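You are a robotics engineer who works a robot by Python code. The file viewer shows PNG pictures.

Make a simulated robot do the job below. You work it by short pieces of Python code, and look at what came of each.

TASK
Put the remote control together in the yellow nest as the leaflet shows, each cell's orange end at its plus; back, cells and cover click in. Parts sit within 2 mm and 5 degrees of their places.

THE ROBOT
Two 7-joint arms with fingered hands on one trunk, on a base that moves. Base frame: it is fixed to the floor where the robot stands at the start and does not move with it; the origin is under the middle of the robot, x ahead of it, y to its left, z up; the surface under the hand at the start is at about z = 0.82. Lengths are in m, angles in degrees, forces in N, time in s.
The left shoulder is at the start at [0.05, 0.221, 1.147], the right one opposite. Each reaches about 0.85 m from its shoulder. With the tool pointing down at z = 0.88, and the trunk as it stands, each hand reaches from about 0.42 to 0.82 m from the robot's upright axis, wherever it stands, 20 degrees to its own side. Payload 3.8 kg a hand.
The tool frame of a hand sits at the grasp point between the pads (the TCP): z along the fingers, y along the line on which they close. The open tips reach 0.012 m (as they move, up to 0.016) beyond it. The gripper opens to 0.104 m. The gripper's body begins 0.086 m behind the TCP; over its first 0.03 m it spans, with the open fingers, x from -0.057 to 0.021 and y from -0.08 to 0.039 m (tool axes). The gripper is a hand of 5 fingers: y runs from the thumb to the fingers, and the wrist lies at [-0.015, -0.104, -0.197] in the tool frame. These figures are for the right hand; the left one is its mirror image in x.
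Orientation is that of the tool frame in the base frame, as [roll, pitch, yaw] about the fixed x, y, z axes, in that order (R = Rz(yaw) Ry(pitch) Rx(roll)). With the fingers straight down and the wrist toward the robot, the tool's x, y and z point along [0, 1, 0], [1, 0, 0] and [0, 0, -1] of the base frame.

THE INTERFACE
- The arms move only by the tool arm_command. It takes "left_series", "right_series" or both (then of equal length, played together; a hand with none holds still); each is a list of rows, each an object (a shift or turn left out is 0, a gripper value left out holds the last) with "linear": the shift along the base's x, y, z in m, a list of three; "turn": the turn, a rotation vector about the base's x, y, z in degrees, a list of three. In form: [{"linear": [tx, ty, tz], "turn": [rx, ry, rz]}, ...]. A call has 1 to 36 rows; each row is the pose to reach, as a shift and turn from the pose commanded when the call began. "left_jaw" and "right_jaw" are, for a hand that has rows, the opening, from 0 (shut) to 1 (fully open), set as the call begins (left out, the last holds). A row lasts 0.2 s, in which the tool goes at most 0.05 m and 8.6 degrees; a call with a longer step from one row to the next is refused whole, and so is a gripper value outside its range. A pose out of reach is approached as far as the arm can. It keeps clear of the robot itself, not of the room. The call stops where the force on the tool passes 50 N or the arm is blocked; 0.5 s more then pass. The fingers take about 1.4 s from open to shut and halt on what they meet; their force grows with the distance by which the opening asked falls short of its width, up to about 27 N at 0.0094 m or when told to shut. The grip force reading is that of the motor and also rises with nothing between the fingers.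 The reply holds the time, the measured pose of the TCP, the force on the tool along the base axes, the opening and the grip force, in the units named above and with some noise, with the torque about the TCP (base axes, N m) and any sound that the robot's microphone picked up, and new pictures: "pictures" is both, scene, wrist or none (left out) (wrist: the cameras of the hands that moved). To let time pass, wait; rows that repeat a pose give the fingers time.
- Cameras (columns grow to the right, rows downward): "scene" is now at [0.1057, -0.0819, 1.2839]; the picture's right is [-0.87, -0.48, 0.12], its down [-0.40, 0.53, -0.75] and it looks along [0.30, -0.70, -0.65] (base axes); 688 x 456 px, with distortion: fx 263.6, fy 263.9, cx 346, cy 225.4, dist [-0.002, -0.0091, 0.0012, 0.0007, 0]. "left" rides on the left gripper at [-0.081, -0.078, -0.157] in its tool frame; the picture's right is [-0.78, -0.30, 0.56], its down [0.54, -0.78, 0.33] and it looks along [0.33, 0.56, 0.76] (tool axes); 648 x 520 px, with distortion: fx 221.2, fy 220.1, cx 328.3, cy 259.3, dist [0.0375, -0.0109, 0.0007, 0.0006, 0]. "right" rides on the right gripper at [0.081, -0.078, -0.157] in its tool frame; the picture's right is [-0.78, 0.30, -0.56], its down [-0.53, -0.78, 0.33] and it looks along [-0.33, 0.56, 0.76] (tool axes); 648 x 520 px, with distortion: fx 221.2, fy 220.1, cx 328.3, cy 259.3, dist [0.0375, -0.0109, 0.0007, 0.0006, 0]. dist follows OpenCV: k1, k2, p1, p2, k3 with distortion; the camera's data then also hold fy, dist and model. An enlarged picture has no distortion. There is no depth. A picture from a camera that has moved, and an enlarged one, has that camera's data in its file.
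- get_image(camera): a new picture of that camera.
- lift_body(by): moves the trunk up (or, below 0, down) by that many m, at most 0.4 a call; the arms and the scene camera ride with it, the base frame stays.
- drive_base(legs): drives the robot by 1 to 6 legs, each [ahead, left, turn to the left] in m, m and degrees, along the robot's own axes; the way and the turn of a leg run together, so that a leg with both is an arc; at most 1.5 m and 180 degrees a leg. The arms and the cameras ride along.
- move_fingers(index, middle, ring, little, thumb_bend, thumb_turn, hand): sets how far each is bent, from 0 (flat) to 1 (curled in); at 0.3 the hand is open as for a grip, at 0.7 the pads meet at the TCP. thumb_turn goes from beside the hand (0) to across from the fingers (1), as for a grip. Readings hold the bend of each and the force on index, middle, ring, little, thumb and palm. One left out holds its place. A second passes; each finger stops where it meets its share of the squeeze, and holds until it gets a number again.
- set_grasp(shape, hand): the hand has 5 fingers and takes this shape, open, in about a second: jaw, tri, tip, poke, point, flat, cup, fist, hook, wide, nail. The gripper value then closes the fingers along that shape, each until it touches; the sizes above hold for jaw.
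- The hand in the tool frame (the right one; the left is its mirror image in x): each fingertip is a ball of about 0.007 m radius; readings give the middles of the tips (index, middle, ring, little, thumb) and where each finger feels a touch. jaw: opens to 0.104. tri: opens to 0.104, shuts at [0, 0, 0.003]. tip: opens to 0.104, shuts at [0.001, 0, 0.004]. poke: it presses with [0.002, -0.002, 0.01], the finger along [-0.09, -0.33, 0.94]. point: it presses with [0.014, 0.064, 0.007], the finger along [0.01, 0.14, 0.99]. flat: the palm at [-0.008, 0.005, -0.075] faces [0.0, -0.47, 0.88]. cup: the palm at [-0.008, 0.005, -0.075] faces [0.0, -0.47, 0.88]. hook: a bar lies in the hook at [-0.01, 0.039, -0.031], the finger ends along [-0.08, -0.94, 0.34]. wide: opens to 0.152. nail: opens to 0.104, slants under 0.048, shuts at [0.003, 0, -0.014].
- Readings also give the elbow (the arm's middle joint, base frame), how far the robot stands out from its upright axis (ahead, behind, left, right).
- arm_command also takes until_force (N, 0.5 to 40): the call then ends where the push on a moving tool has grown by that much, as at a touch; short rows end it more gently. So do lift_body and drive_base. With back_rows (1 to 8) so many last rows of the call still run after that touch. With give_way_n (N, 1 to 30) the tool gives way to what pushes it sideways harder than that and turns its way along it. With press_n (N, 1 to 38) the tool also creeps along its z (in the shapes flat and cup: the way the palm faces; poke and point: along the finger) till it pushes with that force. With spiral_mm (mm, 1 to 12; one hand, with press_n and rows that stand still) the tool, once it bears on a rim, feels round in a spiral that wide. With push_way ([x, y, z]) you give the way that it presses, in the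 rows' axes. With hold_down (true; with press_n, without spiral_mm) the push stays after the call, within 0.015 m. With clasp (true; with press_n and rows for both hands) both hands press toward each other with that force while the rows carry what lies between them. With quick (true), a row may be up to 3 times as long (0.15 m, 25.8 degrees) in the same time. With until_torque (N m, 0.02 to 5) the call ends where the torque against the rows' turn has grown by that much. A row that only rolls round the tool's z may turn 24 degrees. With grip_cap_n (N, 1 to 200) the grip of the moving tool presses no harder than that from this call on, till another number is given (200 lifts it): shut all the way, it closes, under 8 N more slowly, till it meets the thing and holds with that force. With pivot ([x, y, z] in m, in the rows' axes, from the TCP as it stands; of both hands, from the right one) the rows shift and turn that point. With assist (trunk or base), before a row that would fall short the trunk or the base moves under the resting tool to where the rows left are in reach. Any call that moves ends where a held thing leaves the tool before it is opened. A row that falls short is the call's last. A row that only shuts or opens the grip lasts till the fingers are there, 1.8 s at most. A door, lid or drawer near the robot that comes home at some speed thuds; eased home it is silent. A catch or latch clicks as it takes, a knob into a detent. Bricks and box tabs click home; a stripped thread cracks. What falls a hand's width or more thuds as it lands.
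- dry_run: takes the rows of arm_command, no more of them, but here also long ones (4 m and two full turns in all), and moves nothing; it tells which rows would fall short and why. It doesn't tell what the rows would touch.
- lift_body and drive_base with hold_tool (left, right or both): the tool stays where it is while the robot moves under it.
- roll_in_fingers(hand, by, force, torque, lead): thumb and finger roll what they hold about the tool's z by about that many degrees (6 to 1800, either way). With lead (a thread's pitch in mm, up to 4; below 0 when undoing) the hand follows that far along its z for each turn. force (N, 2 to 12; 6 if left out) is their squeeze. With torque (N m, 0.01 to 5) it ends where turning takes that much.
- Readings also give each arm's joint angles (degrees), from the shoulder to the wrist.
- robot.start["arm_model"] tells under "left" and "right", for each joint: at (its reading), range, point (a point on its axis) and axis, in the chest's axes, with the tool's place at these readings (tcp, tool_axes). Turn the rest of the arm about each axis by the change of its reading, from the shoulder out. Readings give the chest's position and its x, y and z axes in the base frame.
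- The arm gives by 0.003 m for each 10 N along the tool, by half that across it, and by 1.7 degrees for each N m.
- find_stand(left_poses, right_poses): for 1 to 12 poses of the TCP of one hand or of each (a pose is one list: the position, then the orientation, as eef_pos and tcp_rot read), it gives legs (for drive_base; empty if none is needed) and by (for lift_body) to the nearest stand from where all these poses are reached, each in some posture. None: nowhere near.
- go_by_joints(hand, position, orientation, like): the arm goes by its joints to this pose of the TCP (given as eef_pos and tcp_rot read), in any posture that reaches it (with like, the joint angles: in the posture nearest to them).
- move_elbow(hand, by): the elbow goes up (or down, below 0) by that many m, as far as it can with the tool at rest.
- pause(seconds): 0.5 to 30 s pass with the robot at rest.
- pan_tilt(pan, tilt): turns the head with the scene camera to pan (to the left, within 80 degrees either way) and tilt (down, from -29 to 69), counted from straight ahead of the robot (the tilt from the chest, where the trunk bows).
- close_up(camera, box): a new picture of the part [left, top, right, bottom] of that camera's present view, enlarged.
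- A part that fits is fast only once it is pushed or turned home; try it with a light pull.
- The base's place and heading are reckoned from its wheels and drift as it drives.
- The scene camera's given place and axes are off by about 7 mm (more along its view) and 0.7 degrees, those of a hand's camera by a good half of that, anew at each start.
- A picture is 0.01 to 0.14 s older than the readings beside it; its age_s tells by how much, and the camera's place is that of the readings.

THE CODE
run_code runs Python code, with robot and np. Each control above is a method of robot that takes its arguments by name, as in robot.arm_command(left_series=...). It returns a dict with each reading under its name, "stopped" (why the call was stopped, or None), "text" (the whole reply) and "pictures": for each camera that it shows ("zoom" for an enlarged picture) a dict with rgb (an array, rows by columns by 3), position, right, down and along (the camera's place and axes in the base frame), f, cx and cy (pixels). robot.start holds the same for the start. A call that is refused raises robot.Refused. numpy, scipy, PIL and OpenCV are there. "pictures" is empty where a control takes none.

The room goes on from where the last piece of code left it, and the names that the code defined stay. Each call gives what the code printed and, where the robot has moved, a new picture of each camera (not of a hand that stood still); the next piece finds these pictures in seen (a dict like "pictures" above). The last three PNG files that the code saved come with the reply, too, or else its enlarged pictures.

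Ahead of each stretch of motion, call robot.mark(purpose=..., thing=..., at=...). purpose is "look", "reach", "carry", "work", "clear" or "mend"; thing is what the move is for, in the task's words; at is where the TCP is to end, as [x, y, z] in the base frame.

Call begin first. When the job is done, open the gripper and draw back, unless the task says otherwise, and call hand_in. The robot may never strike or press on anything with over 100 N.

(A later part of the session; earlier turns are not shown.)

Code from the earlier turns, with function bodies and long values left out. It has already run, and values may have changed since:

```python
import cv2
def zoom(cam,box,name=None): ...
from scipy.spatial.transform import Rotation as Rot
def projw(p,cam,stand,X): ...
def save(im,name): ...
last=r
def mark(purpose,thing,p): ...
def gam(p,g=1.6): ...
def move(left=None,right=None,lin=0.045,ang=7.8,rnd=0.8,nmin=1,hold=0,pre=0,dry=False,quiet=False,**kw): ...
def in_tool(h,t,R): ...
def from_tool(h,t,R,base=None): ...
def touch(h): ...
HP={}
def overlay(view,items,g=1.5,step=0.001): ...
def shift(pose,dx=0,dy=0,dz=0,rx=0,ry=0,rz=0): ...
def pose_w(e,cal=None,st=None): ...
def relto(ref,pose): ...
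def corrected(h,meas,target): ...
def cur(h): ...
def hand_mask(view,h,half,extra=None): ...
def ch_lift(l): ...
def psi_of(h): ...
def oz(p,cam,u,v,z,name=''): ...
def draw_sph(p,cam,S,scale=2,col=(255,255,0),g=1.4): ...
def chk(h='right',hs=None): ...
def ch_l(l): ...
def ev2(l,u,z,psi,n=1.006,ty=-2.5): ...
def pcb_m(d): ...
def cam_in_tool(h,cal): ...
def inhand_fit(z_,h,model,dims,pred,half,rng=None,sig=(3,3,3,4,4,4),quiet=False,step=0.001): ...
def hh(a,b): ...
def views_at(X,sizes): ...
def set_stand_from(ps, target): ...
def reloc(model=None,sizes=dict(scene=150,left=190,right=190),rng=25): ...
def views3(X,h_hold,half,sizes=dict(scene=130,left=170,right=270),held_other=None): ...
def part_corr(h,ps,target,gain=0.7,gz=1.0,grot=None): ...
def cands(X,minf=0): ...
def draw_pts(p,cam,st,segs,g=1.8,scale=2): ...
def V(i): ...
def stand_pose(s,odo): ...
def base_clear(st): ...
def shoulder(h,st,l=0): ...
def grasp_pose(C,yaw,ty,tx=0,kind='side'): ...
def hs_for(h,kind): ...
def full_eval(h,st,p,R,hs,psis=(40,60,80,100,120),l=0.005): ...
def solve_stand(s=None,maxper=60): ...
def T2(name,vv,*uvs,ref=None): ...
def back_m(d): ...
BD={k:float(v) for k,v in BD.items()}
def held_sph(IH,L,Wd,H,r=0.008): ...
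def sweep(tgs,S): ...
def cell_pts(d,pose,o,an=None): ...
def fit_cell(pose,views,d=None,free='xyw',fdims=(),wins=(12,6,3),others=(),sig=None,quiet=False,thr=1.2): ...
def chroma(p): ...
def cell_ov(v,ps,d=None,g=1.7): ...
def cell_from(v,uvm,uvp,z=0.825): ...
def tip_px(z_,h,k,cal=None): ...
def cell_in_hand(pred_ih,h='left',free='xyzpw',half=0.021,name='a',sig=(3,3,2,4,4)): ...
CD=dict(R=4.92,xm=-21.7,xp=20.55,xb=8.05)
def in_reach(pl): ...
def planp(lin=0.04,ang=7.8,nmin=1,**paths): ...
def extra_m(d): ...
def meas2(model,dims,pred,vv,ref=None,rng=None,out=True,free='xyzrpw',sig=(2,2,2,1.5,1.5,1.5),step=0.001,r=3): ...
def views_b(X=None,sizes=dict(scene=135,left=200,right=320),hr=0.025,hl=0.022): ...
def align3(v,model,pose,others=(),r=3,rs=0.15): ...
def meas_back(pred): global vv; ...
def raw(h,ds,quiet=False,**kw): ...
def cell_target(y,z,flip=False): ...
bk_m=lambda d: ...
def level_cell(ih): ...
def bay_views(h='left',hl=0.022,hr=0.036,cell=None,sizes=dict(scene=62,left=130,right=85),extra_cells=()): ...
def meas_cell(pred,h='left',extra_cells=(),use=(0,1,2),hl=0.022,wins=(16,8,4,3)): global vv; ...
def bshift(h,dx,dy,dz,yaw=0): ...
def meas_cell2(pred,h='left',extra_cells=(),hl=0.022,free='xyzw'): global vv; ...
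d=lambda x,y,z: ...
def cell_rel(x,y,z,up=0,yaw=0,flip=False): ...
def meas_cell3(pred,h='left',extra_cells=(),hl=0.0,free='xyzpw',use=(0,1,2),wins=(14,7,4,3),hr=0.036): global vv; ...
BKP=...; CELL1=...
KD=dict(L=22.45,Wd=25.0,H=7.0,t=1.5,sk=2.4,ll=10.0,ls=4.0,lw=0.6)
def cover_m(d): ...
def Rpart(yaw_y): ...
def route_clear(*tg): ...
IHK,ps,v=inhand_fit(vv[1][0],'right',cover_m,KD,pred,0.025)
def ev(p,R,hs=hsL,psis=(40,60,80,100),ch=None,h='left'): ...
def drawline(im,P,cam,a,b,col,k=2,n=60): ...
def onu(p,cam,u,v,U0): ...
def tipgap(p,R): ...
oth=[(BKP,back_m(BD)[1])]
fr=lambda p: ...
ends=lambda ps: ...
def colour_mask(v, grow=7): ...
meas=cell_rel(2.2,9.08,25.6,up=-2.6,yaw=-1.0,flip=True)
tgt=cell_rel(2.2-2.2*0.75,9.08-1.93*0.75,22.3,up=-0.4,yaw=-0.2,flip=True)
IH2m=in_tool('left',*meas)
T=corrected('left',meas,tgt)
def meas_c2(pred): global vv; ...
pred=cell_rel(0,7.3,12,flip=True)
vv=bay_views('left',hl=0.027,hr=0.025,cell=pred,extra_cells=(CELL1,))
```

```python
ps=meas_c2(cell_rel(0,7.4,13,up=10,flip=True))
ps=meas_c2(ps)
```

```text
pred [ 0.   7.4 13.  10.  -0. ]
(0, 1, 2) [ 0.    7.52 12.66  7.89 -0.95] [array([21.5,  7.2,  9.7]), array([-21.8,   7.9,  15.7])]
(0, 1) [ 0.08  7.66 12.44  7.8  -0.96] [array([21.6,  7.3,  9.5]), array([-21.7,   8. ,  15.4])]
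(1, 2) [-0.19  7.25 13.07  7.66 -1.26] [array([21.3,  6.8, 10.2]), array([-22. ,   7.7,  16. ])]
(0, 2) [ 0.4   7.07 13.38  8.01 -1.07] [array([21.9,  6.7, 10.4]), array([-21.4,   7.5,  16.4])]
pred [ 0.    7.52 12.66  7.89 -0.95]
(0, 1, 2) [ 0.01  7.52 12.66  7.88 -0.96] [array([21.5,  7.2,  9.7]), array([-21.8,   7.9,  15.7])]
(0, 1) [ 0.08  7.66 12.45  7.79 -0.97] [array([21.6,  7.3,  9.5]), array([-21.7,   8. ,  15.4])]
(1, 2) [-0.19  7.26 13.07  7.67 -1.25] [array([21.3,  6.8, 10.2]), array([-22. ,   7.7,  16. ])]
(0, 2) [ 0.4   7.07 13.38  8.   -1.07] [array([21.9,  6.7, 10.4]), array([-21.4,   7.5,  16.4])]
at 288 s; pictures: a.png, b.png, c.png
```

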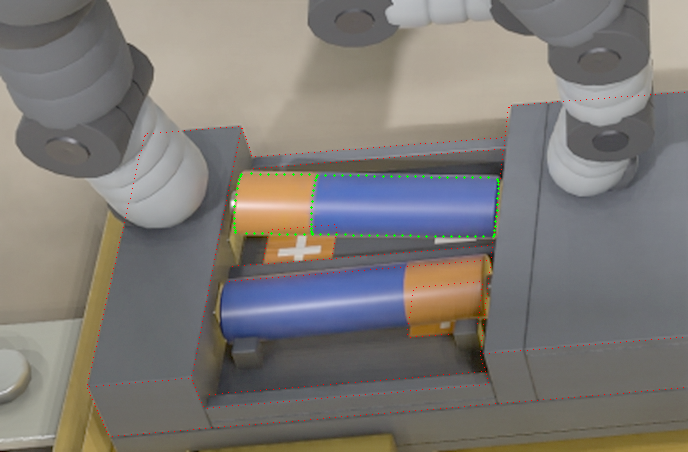

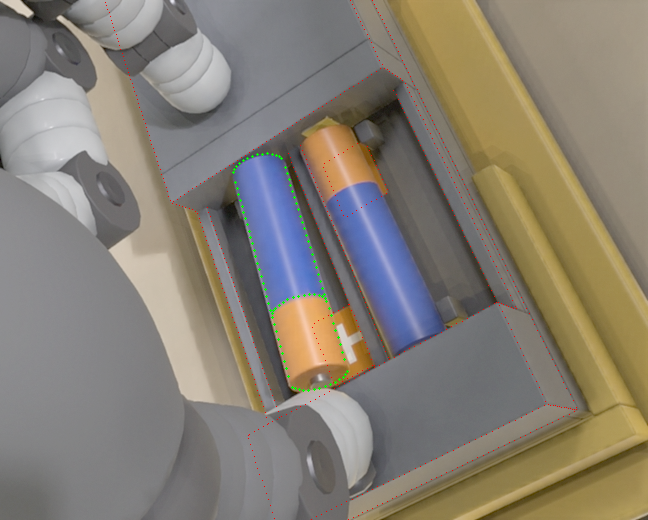

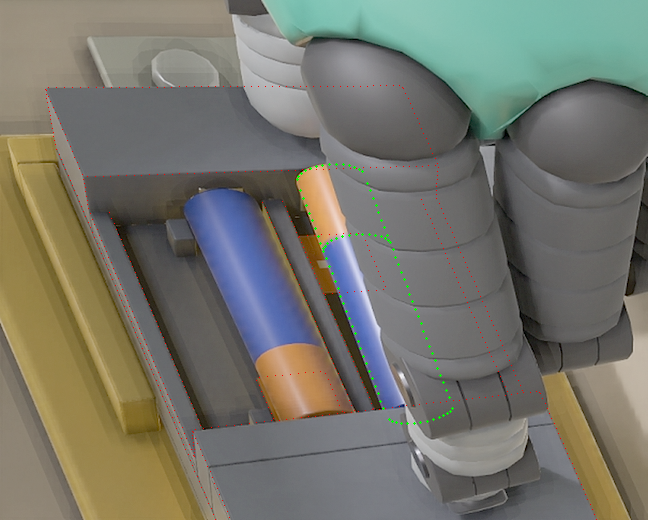

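```python
C2P=ps
mark('work','second cell',cell_target(7.15,19.5,True)[0]+d(-7,0,0))
r=raw('left',[d(-0.5,0,5),d(-3,0.1,9.5)],quiet=True)
r=raw('left',[d(-4,0.2,0),d(-7.7,0.3,0),d(-7.7,0.3,0),d(-7.7,0.3,0),d(-7.7,0.3,0)],left_jaw=0.0,grip_cap_n=12)
touch('left')
for c in ('right','left'): HP[c]=robot.get_image(camera=c)['pictures'][c]
print('TCP in bay',relto(BKP,cur('left'))[:3]+[45.5,0,0])
vv=bay_views('left',hl=0.0,hr=0.025,cell=C2P,extra_cells=(CELL1,)); print([v[0]['_al'] for v in vv])
for v,nm in zip(vv,'abc'): save(cell_ov(v,C2P,g=1.8),nm)
```

```text
t 290.4 stopped: None
  left [-0.3176  0.6002  0.8794] yaw -89.8 tilt [ 0.6 -0. ] F [-0.6 -0.5 -0.1] w 0.0064 g 0.0 ff [0.1, 0.1, 0.0, 0.1, 0.1, 0.0] 
     q [-54.9, 131.9, 44.9, 102.8, 141.3, -41.3, -67.3] elb [-0.02   0.392  1.22 ]
  > left joints allow a turn about the tool's z of: [50.0, -30.0]
left tips [[-0.0006, 0.0085, 0.0054], [0.0095, -0.003, -0.0471], [0.0256, -0.0069, -0.0551], [0.0364, -0.0084, -0.0619], [-0.0002, -0.0175, 0.0025]] []
TCP in bay [-8.06  6.32 39.44]
[array([-0.53, -0.22, -0.97, -0.  ,  0.  , -0.12]), array([-0.15,  0.26,  1.92, -0.  , -0.  , -0.02]), array([ 1.63, -1.22, -0.93,  0.  ,  0.  , -0.17])]
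at 290 s; pictures: scene, left, a.png, b.png, c.png
```

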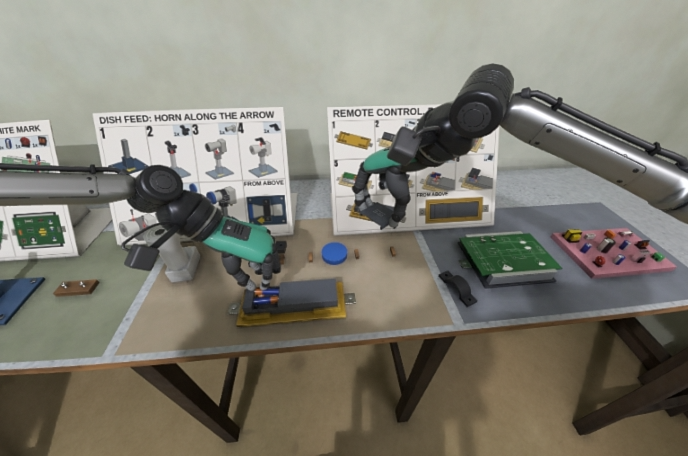

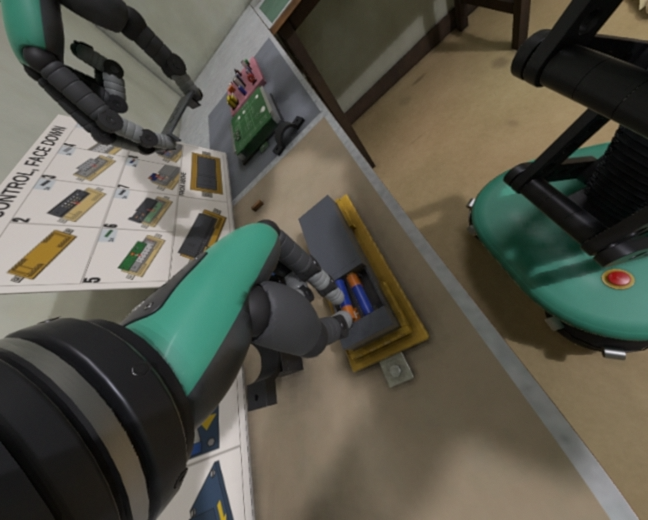

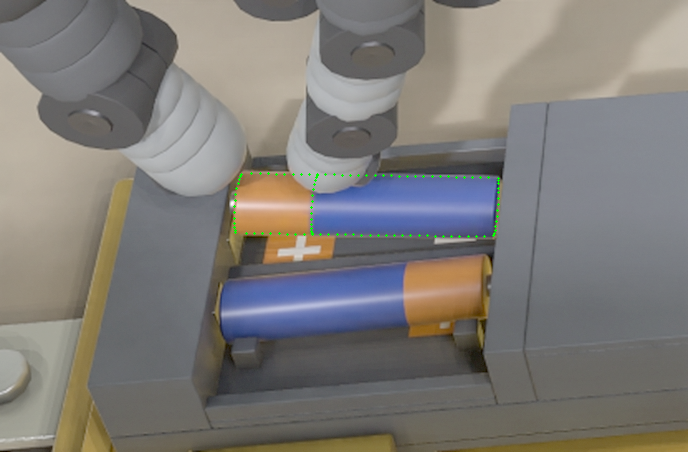

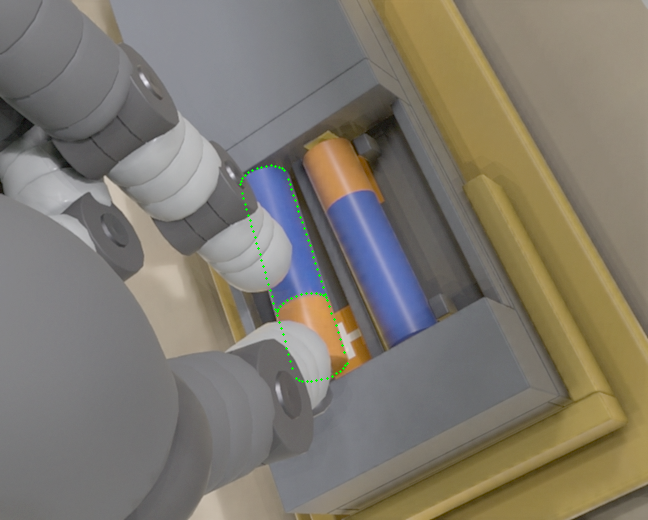

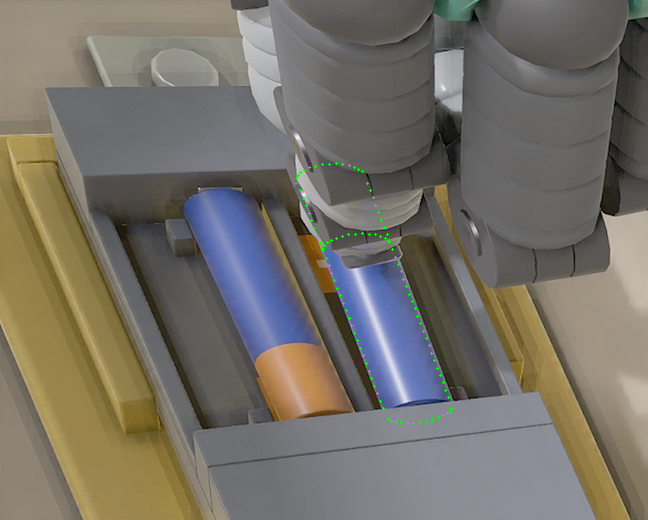

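```python
r=robot.get_image(camera='left'); print(r['text'][:1500])
```

```text
taken
at 290 s; pictures: none, as the robot has not moved
```

```python
r=raw('left',[d(0,0,0)],left_jaw=0.0)
touch('left')
for c in ('right','left'): HP[c]=robot.get_image(camera=c)['pictures'][c]
vv=bay_views('left',hl=0.0,hr=0.025,cell=C2P,extra_cells=(CELL1,))
for v,nm in zip(vv,'abc'): save(cell_ov(v,C2P,g=1.8),nm)
```

```text
t 291.2 stopped: None
  left [-0.3176  0.6002  0.8794] yaw -89.8 tilt [ 0.6 -0. ] F [-0.6  0.1 -0.1] w 0.0001 g 11.9 ff [0.0, 0.0, 0.1, 0.1, 0.0, 0.0] 
     q [-54.9, 131.9, 44.9, 102.8, 141.3, -41.3, -67.3] elb [-0.02   0.392  1.22 ]
  > left joints allow a turn about the tool's z of: [50.0, -30.0]
left tips [[-0.0016, 0.0033, 0.0035], [0.0095, -0.003, -0.0471], [0.0256, -0.0069, -0.0551], [0.0364, -0.0084, -0.0619], [0.0002, -0.0082, 0.0032]] []
at 291 s; pictures: scene, left, a.png, b.png, c.png
```

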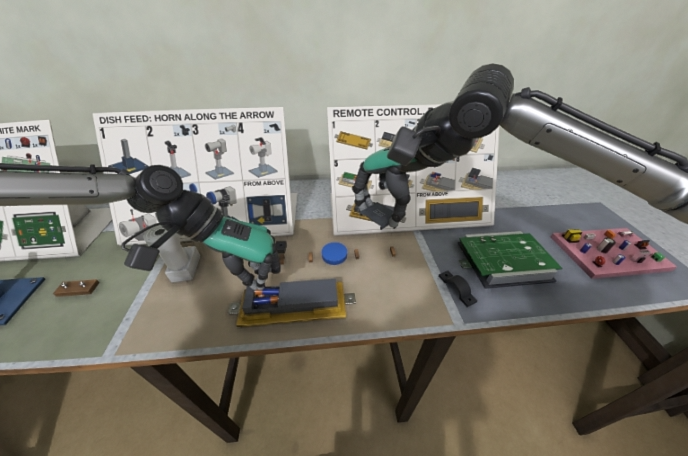

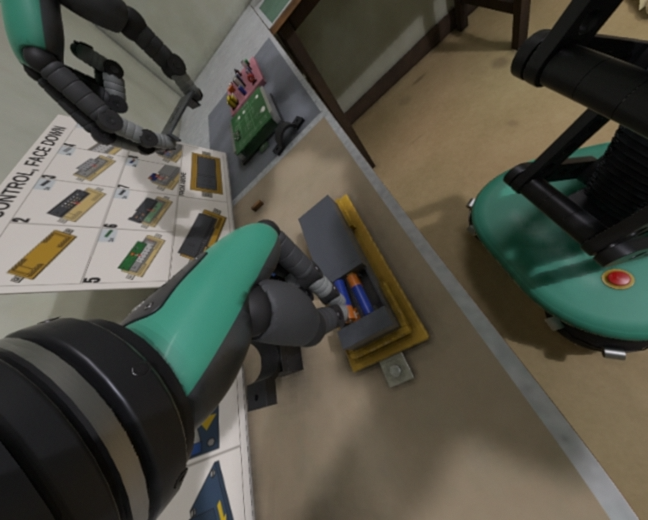

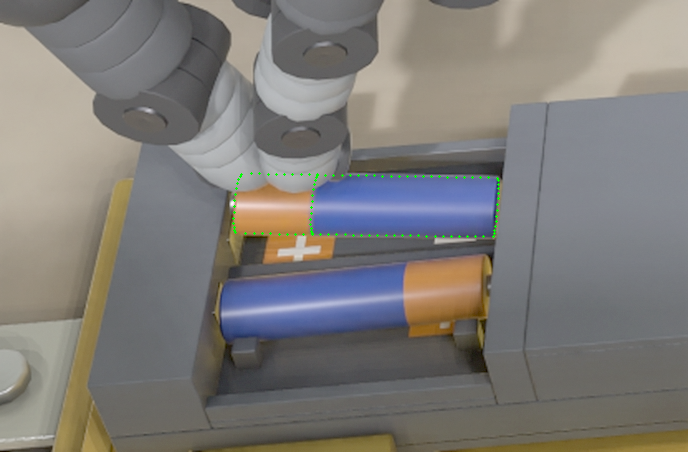

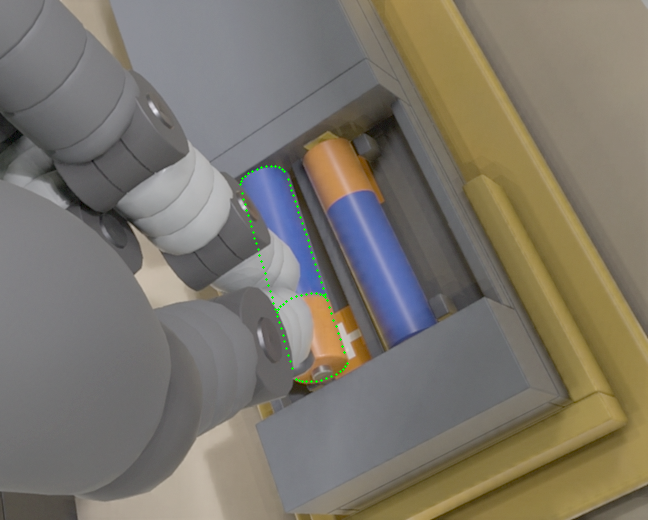

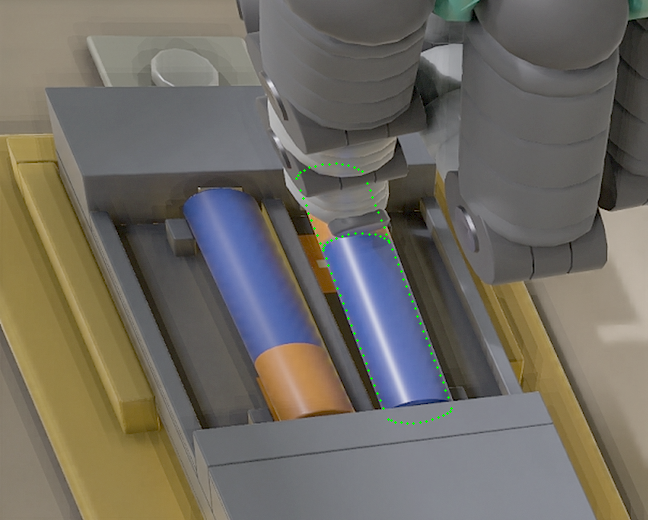

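```python
r=raw('left',[d(1.0,0,-2.5)]+[d(1.0,0,-z) for z in (5,7,9,11,13,15,17,19)],until_force=16)
touch('left'); print('TCP in bay',relto(BKP,cur('left'))[:3]+[45.5,0,0]); print([l for l in last['text'].split('\n') if 'snap' in l or 'click' in l or 'sound' in l])
for c in ('right','left'): HP[c]=robot.get_image(camera=c)['pictures'][c]
vv=bay_views('left',hl=0.0,hr=0.025,cell=cell_rel(0,7.15,7.3,flip=True),extra_cells=(CELL1,))
for v,nm in zip(vv,'abc'): save(cell_ov(v,cell_rel(0,7.15,7.3,flip=True),g=1.8),nm)
```

```text
t 295.4 stopped: None
  left [-0.3184  0.5999  0.8663] yaw -89.8 tilt [0.7 0.2] F [ 2.2 -1.  12.2] w 0.0001 g 12.3 ff [0.0, 0.1, 0.0, 0.0, 14.4, 0.1] 
     q [-56.7, 132.4, 44.9, 102.3, 140.8, -40.0, -67.9] elb [-0.022  0.395  1.213]
  > left joints allow a turn about the tool's z of: [40.0, -30.0]
  > heard: snap
left tips [[-0.0008, 0.0021, 0.0043], [0.0095, -0.003, -0.0471], [0.0247, -0.0069, -0.0565], [0.0368, -0.0085, -0.0621], [0.0009, -0.0089, 0.0043]] ['left_touch: [-, -, -, -, [0.0001, -0.0112, 0.0113]]']
TCP in bay [-7.31  6.07 26.33]
['heard: snap']
at 296 s; pictures: scene, left, a.png, b.png, c.png
```

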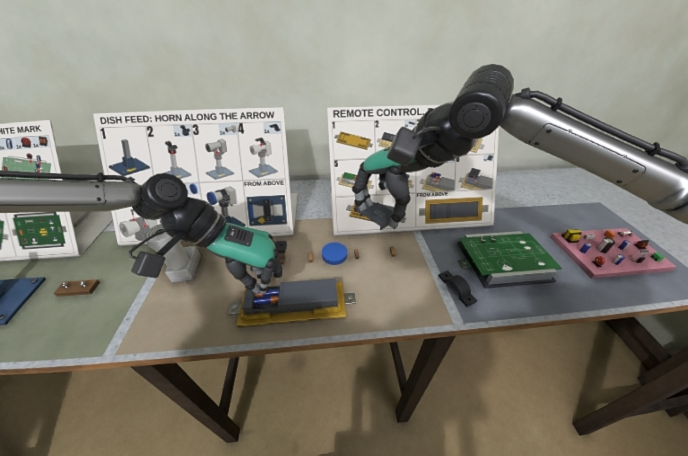

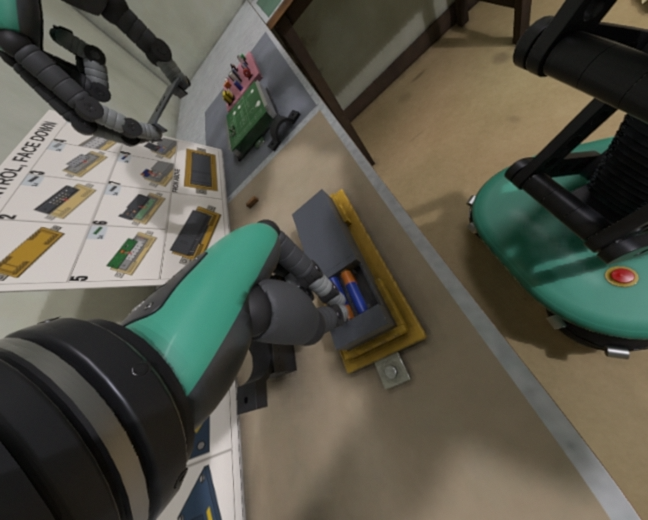

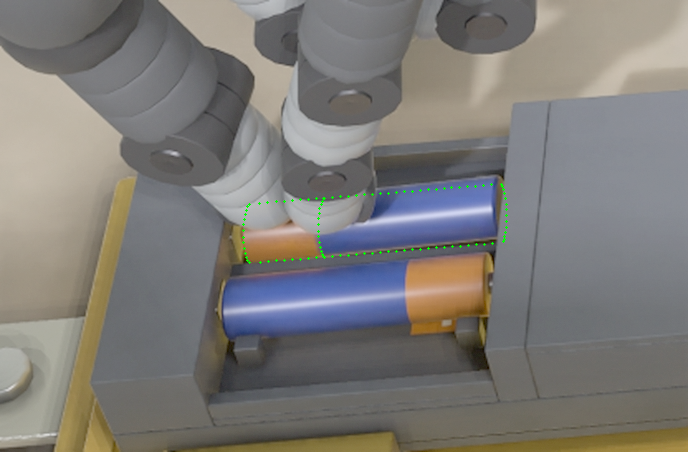

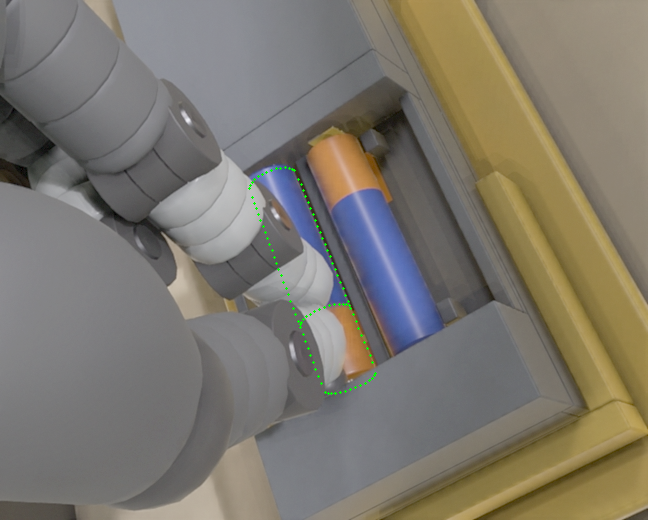

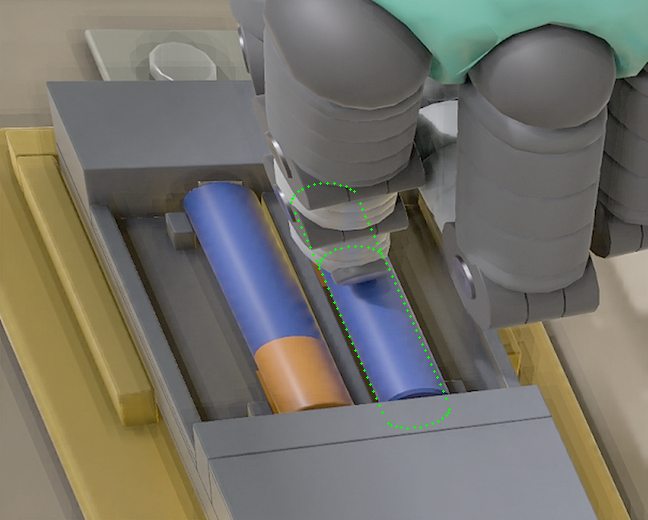

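```python
def meas_seated(pred,other,hl=0.0,free='xyzpw'):
    global vv
    vv=bay_views('left',hl=hl,hr=0.025,cell=pred,extra_cells=(other,))
    for v in vv: v[0]['_mask']=v[0]['_mask']|colour_mask(v,7)
    print('pred',fr(pred)); out=None
    for use in ((0,1,2),(0,1),(1,2),(0,2)):
        p_,_=fit_cell(pred,[vv[k] for k in use],free=free,wins=(9,6,4,3),others=oth,sig=[2,2,2,3,3][:len(free)],quiet=True); print(use,fr(p_),ends(p_)); out=out or p_
    for v,nm in zip(vv,'abc'): save(cv2.resize(cell_ov(v,out,g=1.8),None,fx=1.5,fy=1.5,interpolation=cv2.INTER_CUBIC),nm)
    return out
p1=meas_seated(CELL1,cell_rel(-1,7.15,8,flip=True))
p2=meas_seated(cell_rel(-1,7.15,8.2,up=-2.5,flip=True),CELL1)
```

```text
pred [ 0.08 -7.32  7.3  -0.01  1.64]
(0, 1, 2) [ 0.02 -7.44  7.12  0.39  1.29] [array([-21.7,  -7.9,   7. ]), array([22. , -7. ,  7.3])]
(0, 1) [ 0.05 -7.44  7.06  0.43  1.2 ] [array([-21.7,  -7.9,   6.9]), array([22. , -7. ,  7.2])]
(1, 2) [-0.01 -7.42  7.16  0.51  1.36] [array([-21.7,  -7.9,   7. ]), array([22. , -6.9,  7.4])]
(0, 2) [ 0.03 -7.43  7.15  0.33  1.41] [array([-21.7,  -8. ,   7. ]), array([22. , -6.9,  7.3])]
pred [-1.    7.15  8.2  -2.5   0.  ]
(0, 1, 2) [ 0.03  6.93  8.51 -4.41 -1.31] [array([21.7,  6.4, 10.2]), array([-21.9,   7.4,   6.8])]
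(0, 1) [-1.05  5.88  9.88 -2.31  0.44] [array([20.6,  6. , 10.8]), array([-23. ,   5.7,   9. ])]
(1, 2) [ 0.43  7.06  7.24 -6.61 -1.19] [array([22. ,  6.6,  9.7]), array([-21.4,   7.5,   4.7])]
(0, 2) [ 0.18  6.73  8.82 -3.36 -0.53] [array([21.8,  6.5, 10.1]), array([-21.8,   6.9,   7.5])]
at 300 s; pictures: a.png, b.png, c.png
```

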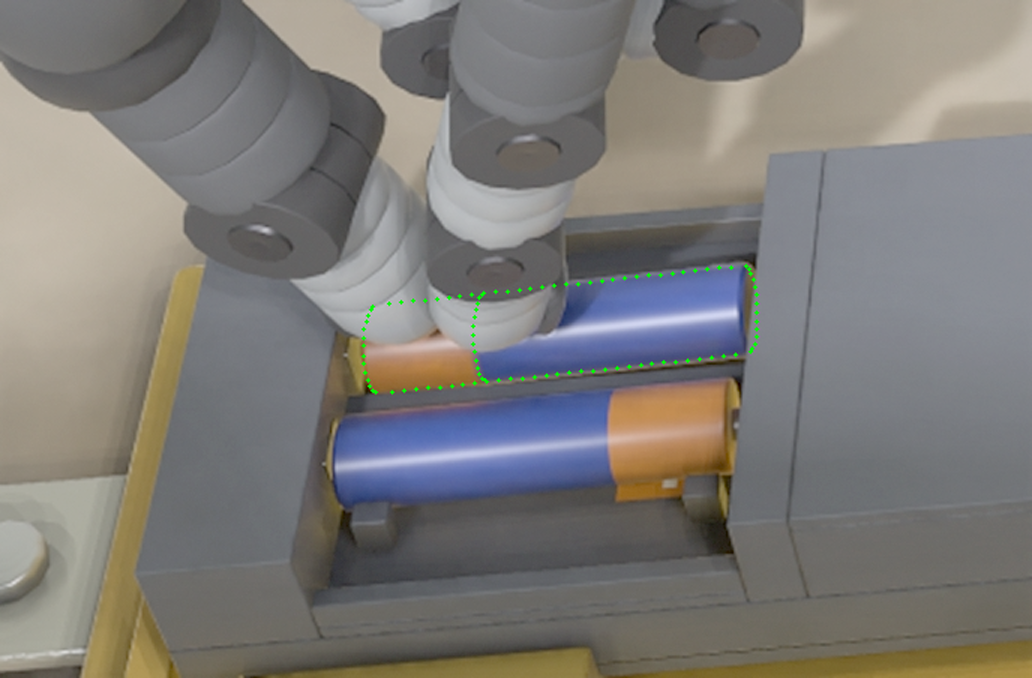

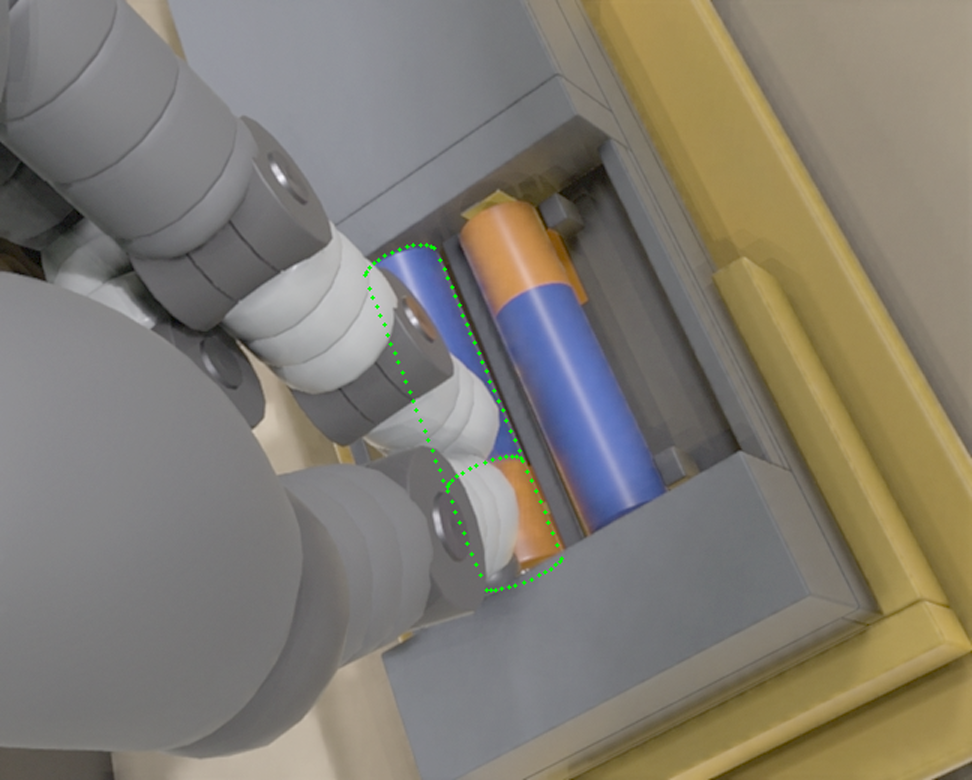

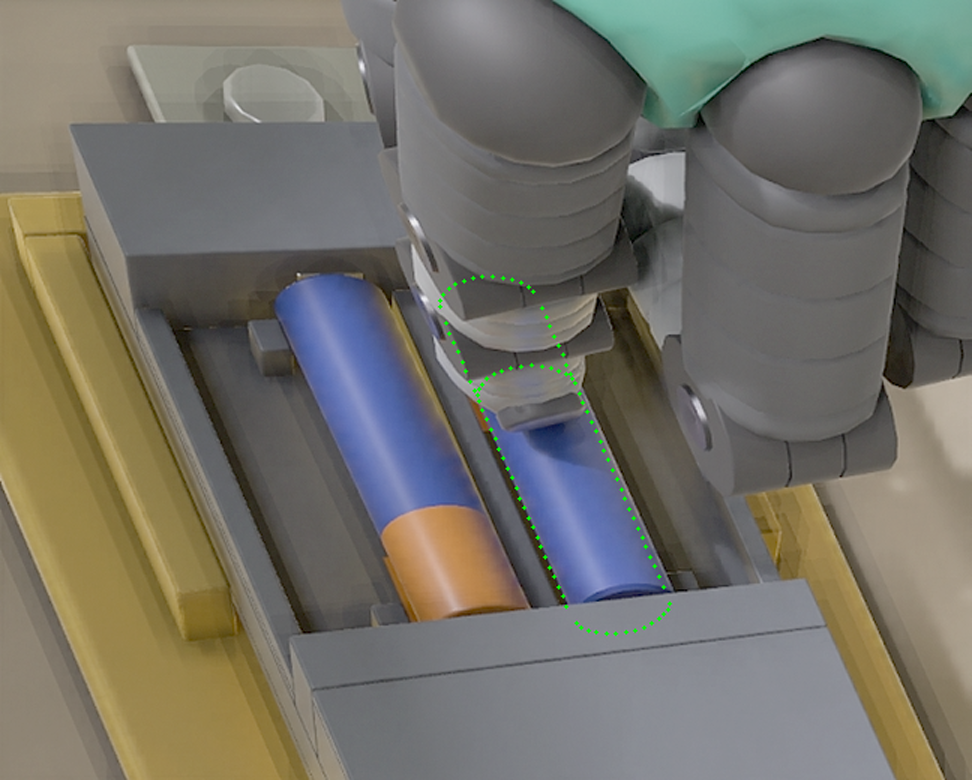

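```python
r=raw('left',[d(0,0,7),d(3,0,12),d(11,0.3,13),d(17,0.4,12)],quiet=True)
print('TCP in bay',relto(BKP,cur('left'))[:3]+[45.5,0,0], last['left_force'] if 'left_force' in last else '')
r=raw('left',[d(0,0,-z) for z in (2.5,4.5,6.5,8.5,10.5,12.5)],until_force=16)
touch('left'); print('TCP in bay',relto(BKP,cur('left'))[:3]+[45.5,0,0])
for c in ('right','left'): HP[c]=robot.get_image(camera=c)['pictures'][c]
p2=meas_seated(cell_rel(0,7.15,7.3,flip=True),CELL1)
```

```text
TCP in bay [ 9.3   6.15 33.98] 
t 304.4 stopped: None
  left [-0.3357  0.6009  0.867 ] yaw -89.7 tilt [0.8 0.2] F [ 2.2 -1.4 15.2] w 0.0001 g 11.7 ff [0.0, 0.1, 0.0, 0.0, 17.2, 0.0] 
     q [-57.7, 135.0, 46.0, 101.5, 140.9, -38.8, -66.1] elb [-0.03   0.402  1.214]
  > left joints allow a turn about the tool's z of: [40.0, -30.0]
left tips [[-0.0008, 0.0021, 0.0043], [0.0093, -0.0033, -0.0479], [0.0247, -0.0073, -0.0549], [0.036, -0.008, -0.0623], [0.0012, -0.0082, 0.0044]] ['left_touch: [-, -, -, -, [-0.0007, -0.0114, 0.0102]]']
TCP in bay [10.02  6.89 26.93]
pred [ 0.    7.15  7.3  -0.    0.  ]
(0, 1, 2) [ 0.09  7.11  7.38 -0.61 -0.42] [array([21.8,  7. ,  7.6]), array([-21.9,   7.3,   7.1])]
(0, 1) [ 0.14  7.19  7.28 -0.78 -0.56] [array([21.8,  7. ,  7.6]), array([-21.9,   7.4,   7. ])]
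(1, 2) [ 0.01  7.04  7.43 -0.49 -0.52] [array([21.7,  6.8,  7.6]), array([-22. ,   7.2,   7.2])]
(0, 2) [ 0.33  6.88  7.8  -0.74 -0.42] [array([22. ,  6.7,  8.1]), array([-21.7,   7. ,   7.5])]
at 305 s; pictures: scene, left, a.png, b.png, c.png
```

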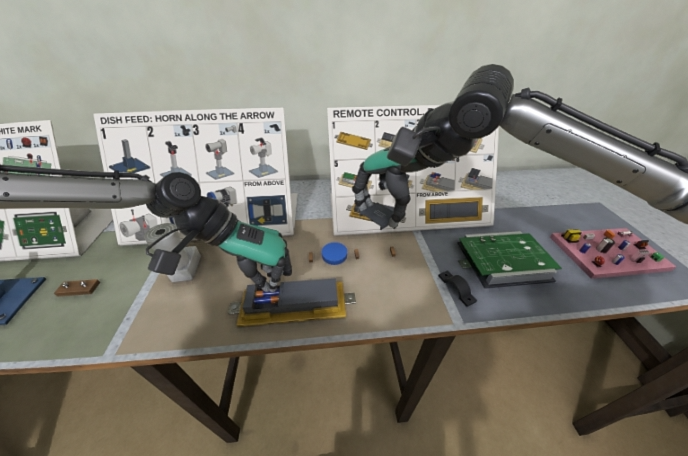

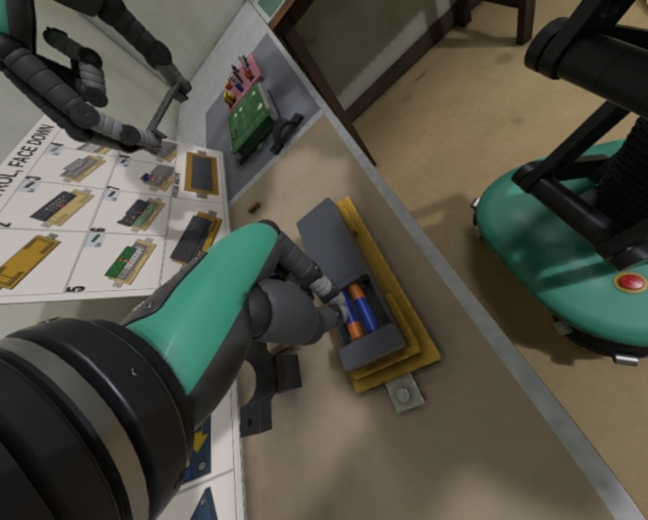

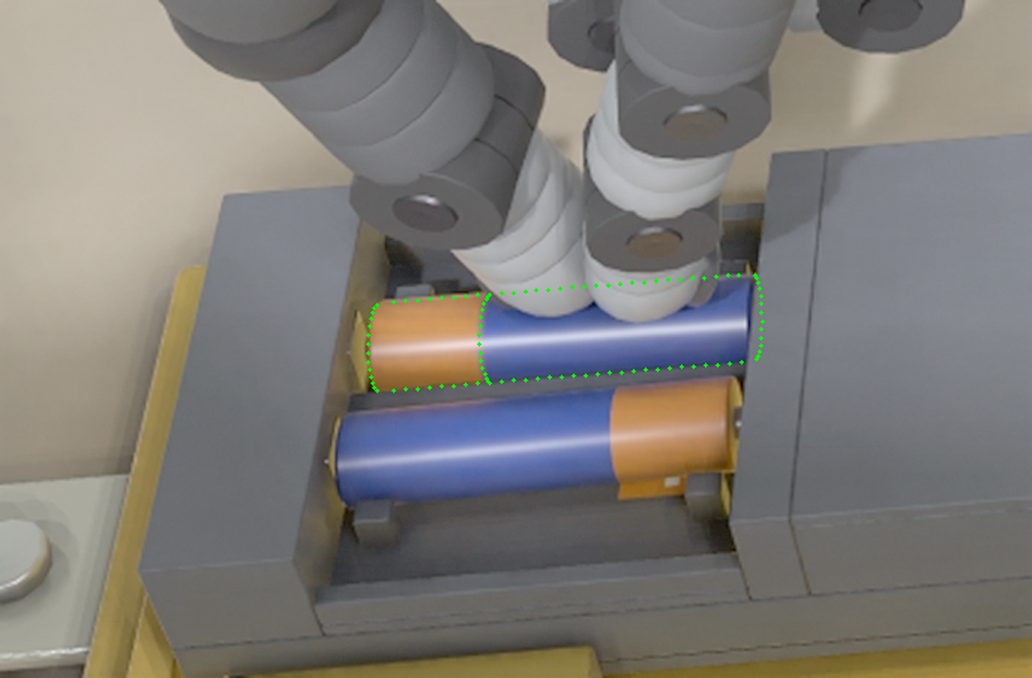

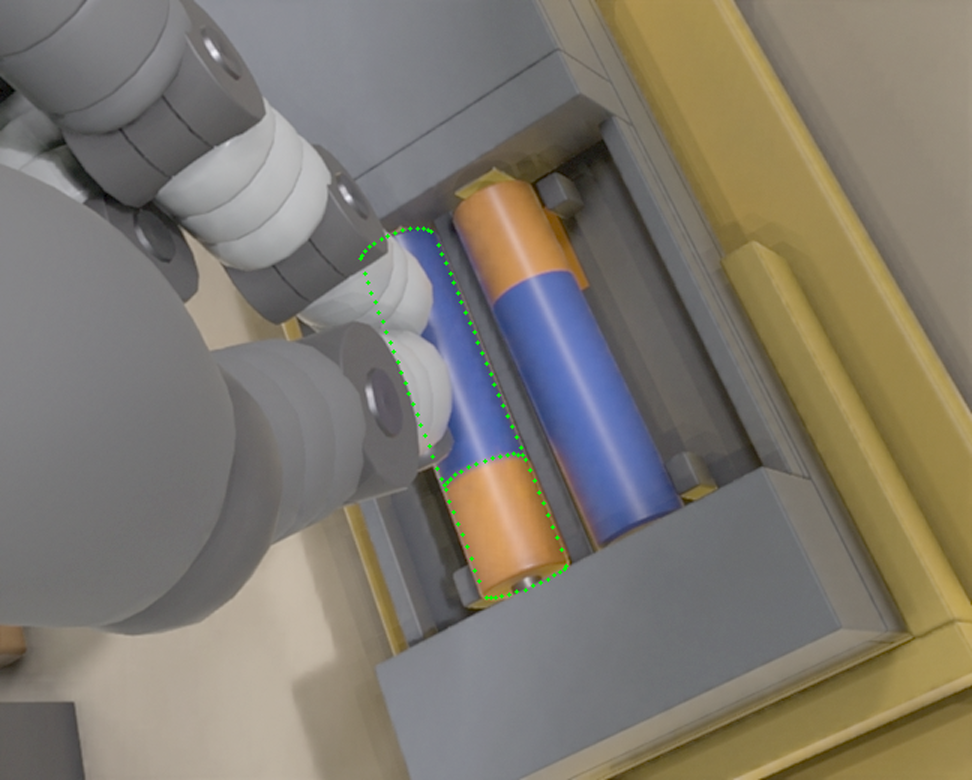

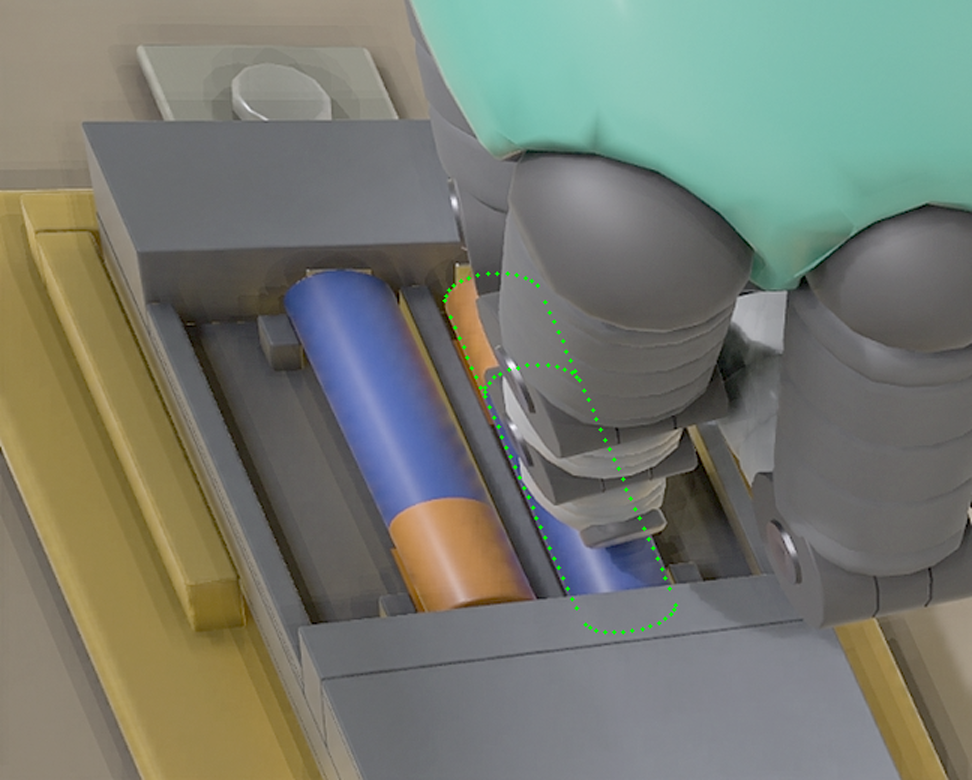

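```python
mark('clear','second cell',cur('left')[0]+d(-25,-5,35))
r=raw('left',[d(0,0,8),d(-4,0,20),d(-14,-2,32),d(-25,-5,42)])
for c in ('right','left'): HP[c]=robot.get_image(camera=c)['pictures'][c]
p1=meas_seated(CELL1,p2)
p2=meas_seated(p2,CELL1)
```

```text
t 305.7 stopped: None
  left [-0.3107  0.5964  0.9012] yaw -89.8 tilt [0.5 0.1] F [0.1 0.4 0.4] w 0.0001 g 12.2 ff [0.0, 0.1, 0.0, 0.0, 0.0, 0.0] 
     q [-51.9, 129.3, 45.5, 104.5, 140.2, -44.3, -65.5] elb [-0.009  0.378  1.223]
  > left joints allow a turn about the tool's z of: [60.0, -40.0]
pred [ 0.08 -7.32  7.3  -0.01  1.64]
(0, 1, 2) [ 0.07 -7.3   7.06 -0.01  1.41] [array([-21.6,  -7.8,   7.1]), array([22.1, -6.8,  7. ])]
(0, 1) [ 0.04 -7.22  6.81 -0.46  1.54] [array([-21.7,  -7.8,   7. ]), array([22. , -6.6,  6.6])]
(1, 2) [-0.06 -7.28  6.9   0.03  1.38] [array([-21.8,  -7.8,   6.9]), array([21.9, -6.8,  6.9])]
(0, 2) [ 0.18 -7.34  7.26  0.1   1.45] [array([-21.5,  -7.9,   7.2]), array([22.2, -6.8,  7.3])]
pred [ 0.09  7.11  7.38 -0.61 -0.42]
(0, 1, 2) [-0.05  7.16  7.13  0.18 -0.62] [array([21.6,  6.9,  7.1]), array([-22. ,   7.4,   7.2])]
(0, 1) [-0.01  7.21  7.06 -0.29 -0.86] [array([21.7,  6.9,  7.2]), array([-22. ,   7.5,   7. ])]
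(1, 2) [-0.1   7.12  7.01 -0.02 -0.66] [array([21.6,  6.9,  7. ]), array([-22.1,   7.4,   7. ])]
(0, 2) [0.   7.27 7.19 1.23 0.19] [array([21.7,  7.3,  6.7]), array([-22. ,   7.2,   7.7])]
at 308 s; pictures: scene, left, a.png, b.png, c.png
```

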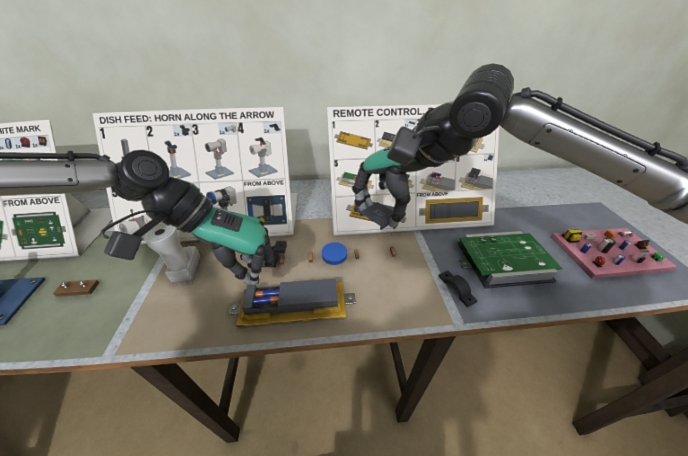

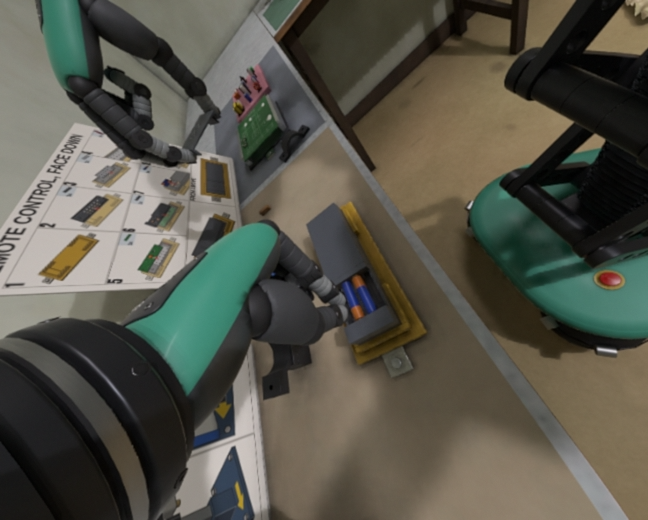

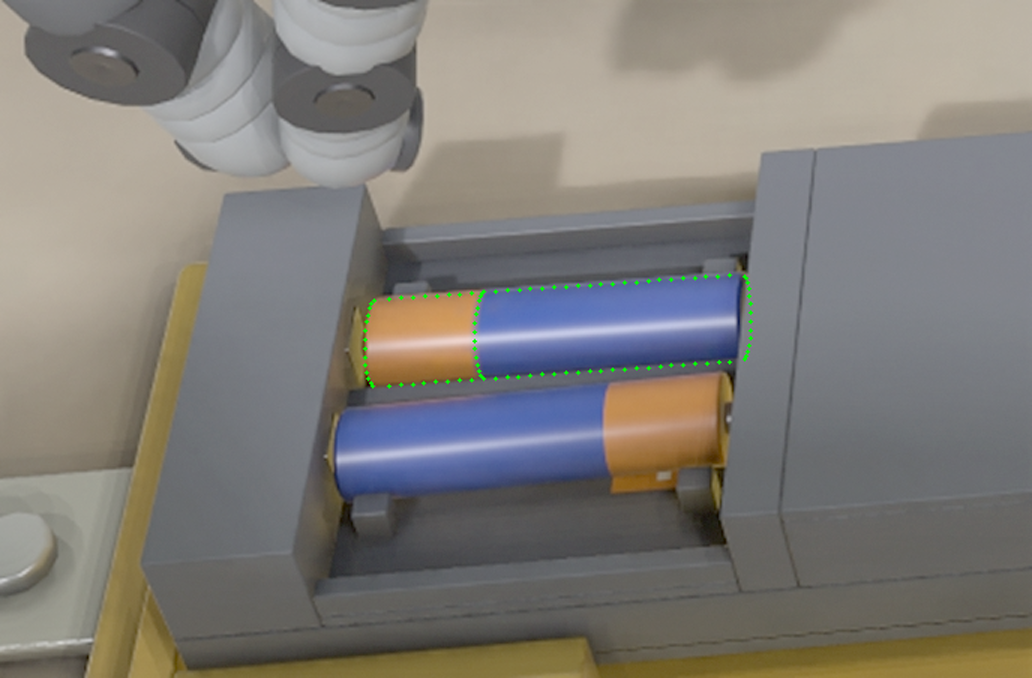

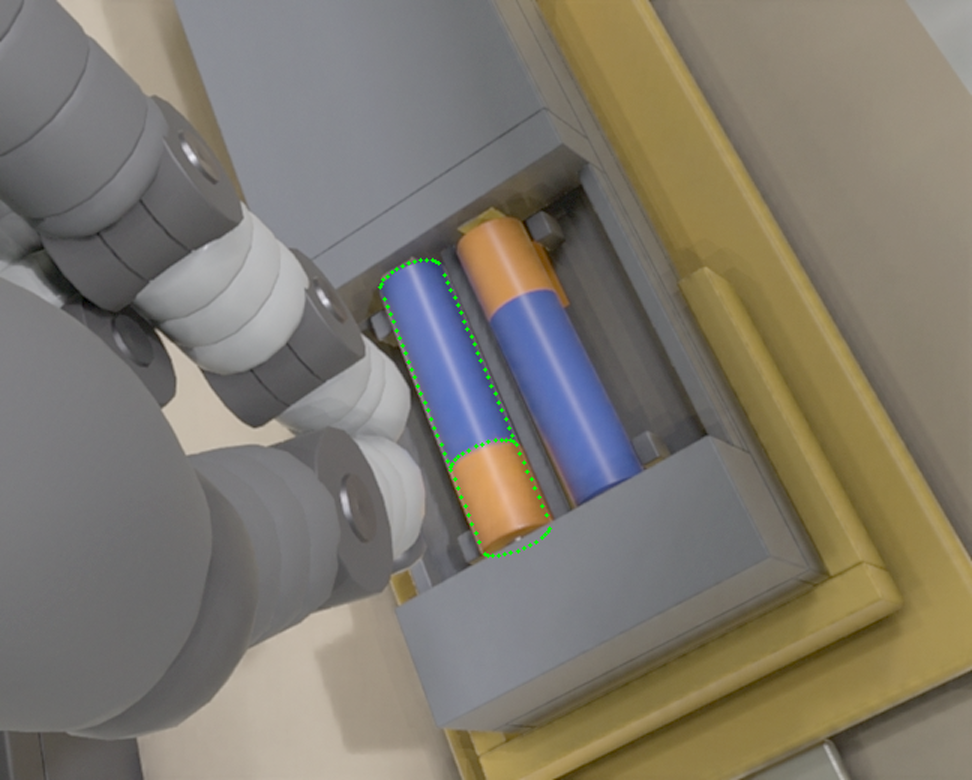

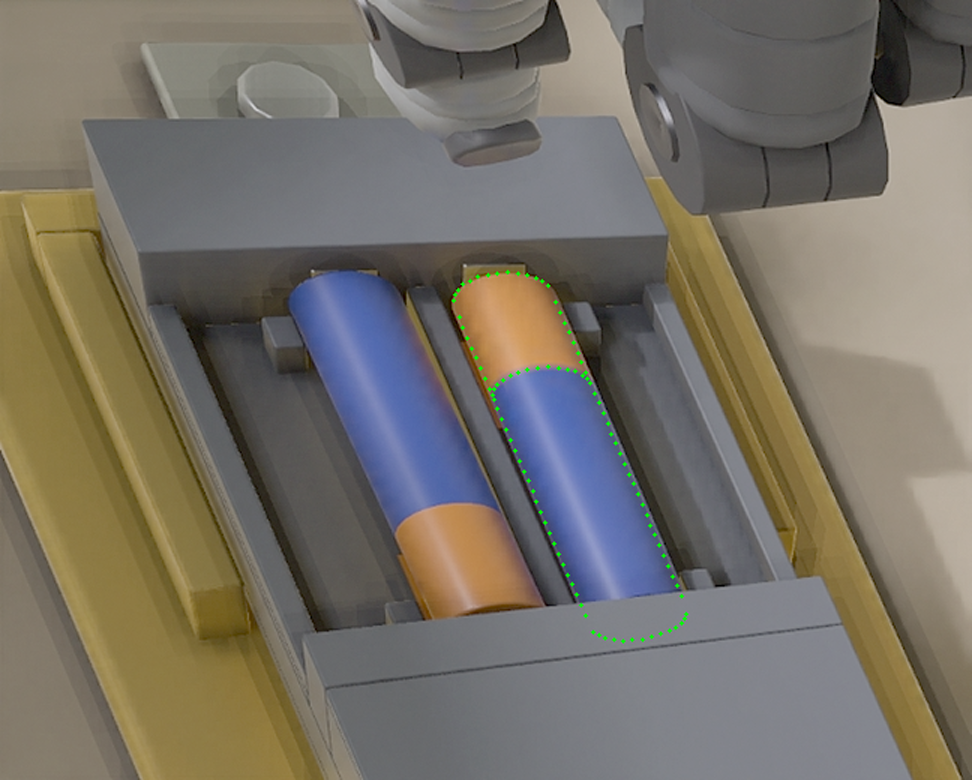

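```python
CELL2=p2
kp=from_tool('right',*IHK)
vK=views_at(kp[0]-[0,0,0.004],dict(left=70,scene=80,right=150))
for v in vK: hand_mask(v,'right',0.025)
save(gam(vK[0][0],1.9),'a'); save(gam(vK[1][0],1.9),'b')
z_=zoom('scene',[425,160,497,225]); save(gam(z_,1.3),'c')
IHK2,_,_=inhand_fit(vK[2][0],'right',cover_m,KD,IHK,0.025)
print(Rot.from_matrix(np.diag([-1.,1,-1]).T@IHK2[1]).as_rotvec(degrees=True).round(1))
```

```text
fit [-535.7  640.2  995.7] yaw -52.41 pitch(x end up) 1.0 roll(y side up) -0.6 {} n 243 inl 0.91 med 0.21
in hand [ 0.6 -1.6  1.4] vs pred [ 0.05 -0.31  0.53  0.08 -2.27  0.73]
[-0.6 -1.  -0.2]
at 311 s; pictures: a.png, b.png, c.png
```

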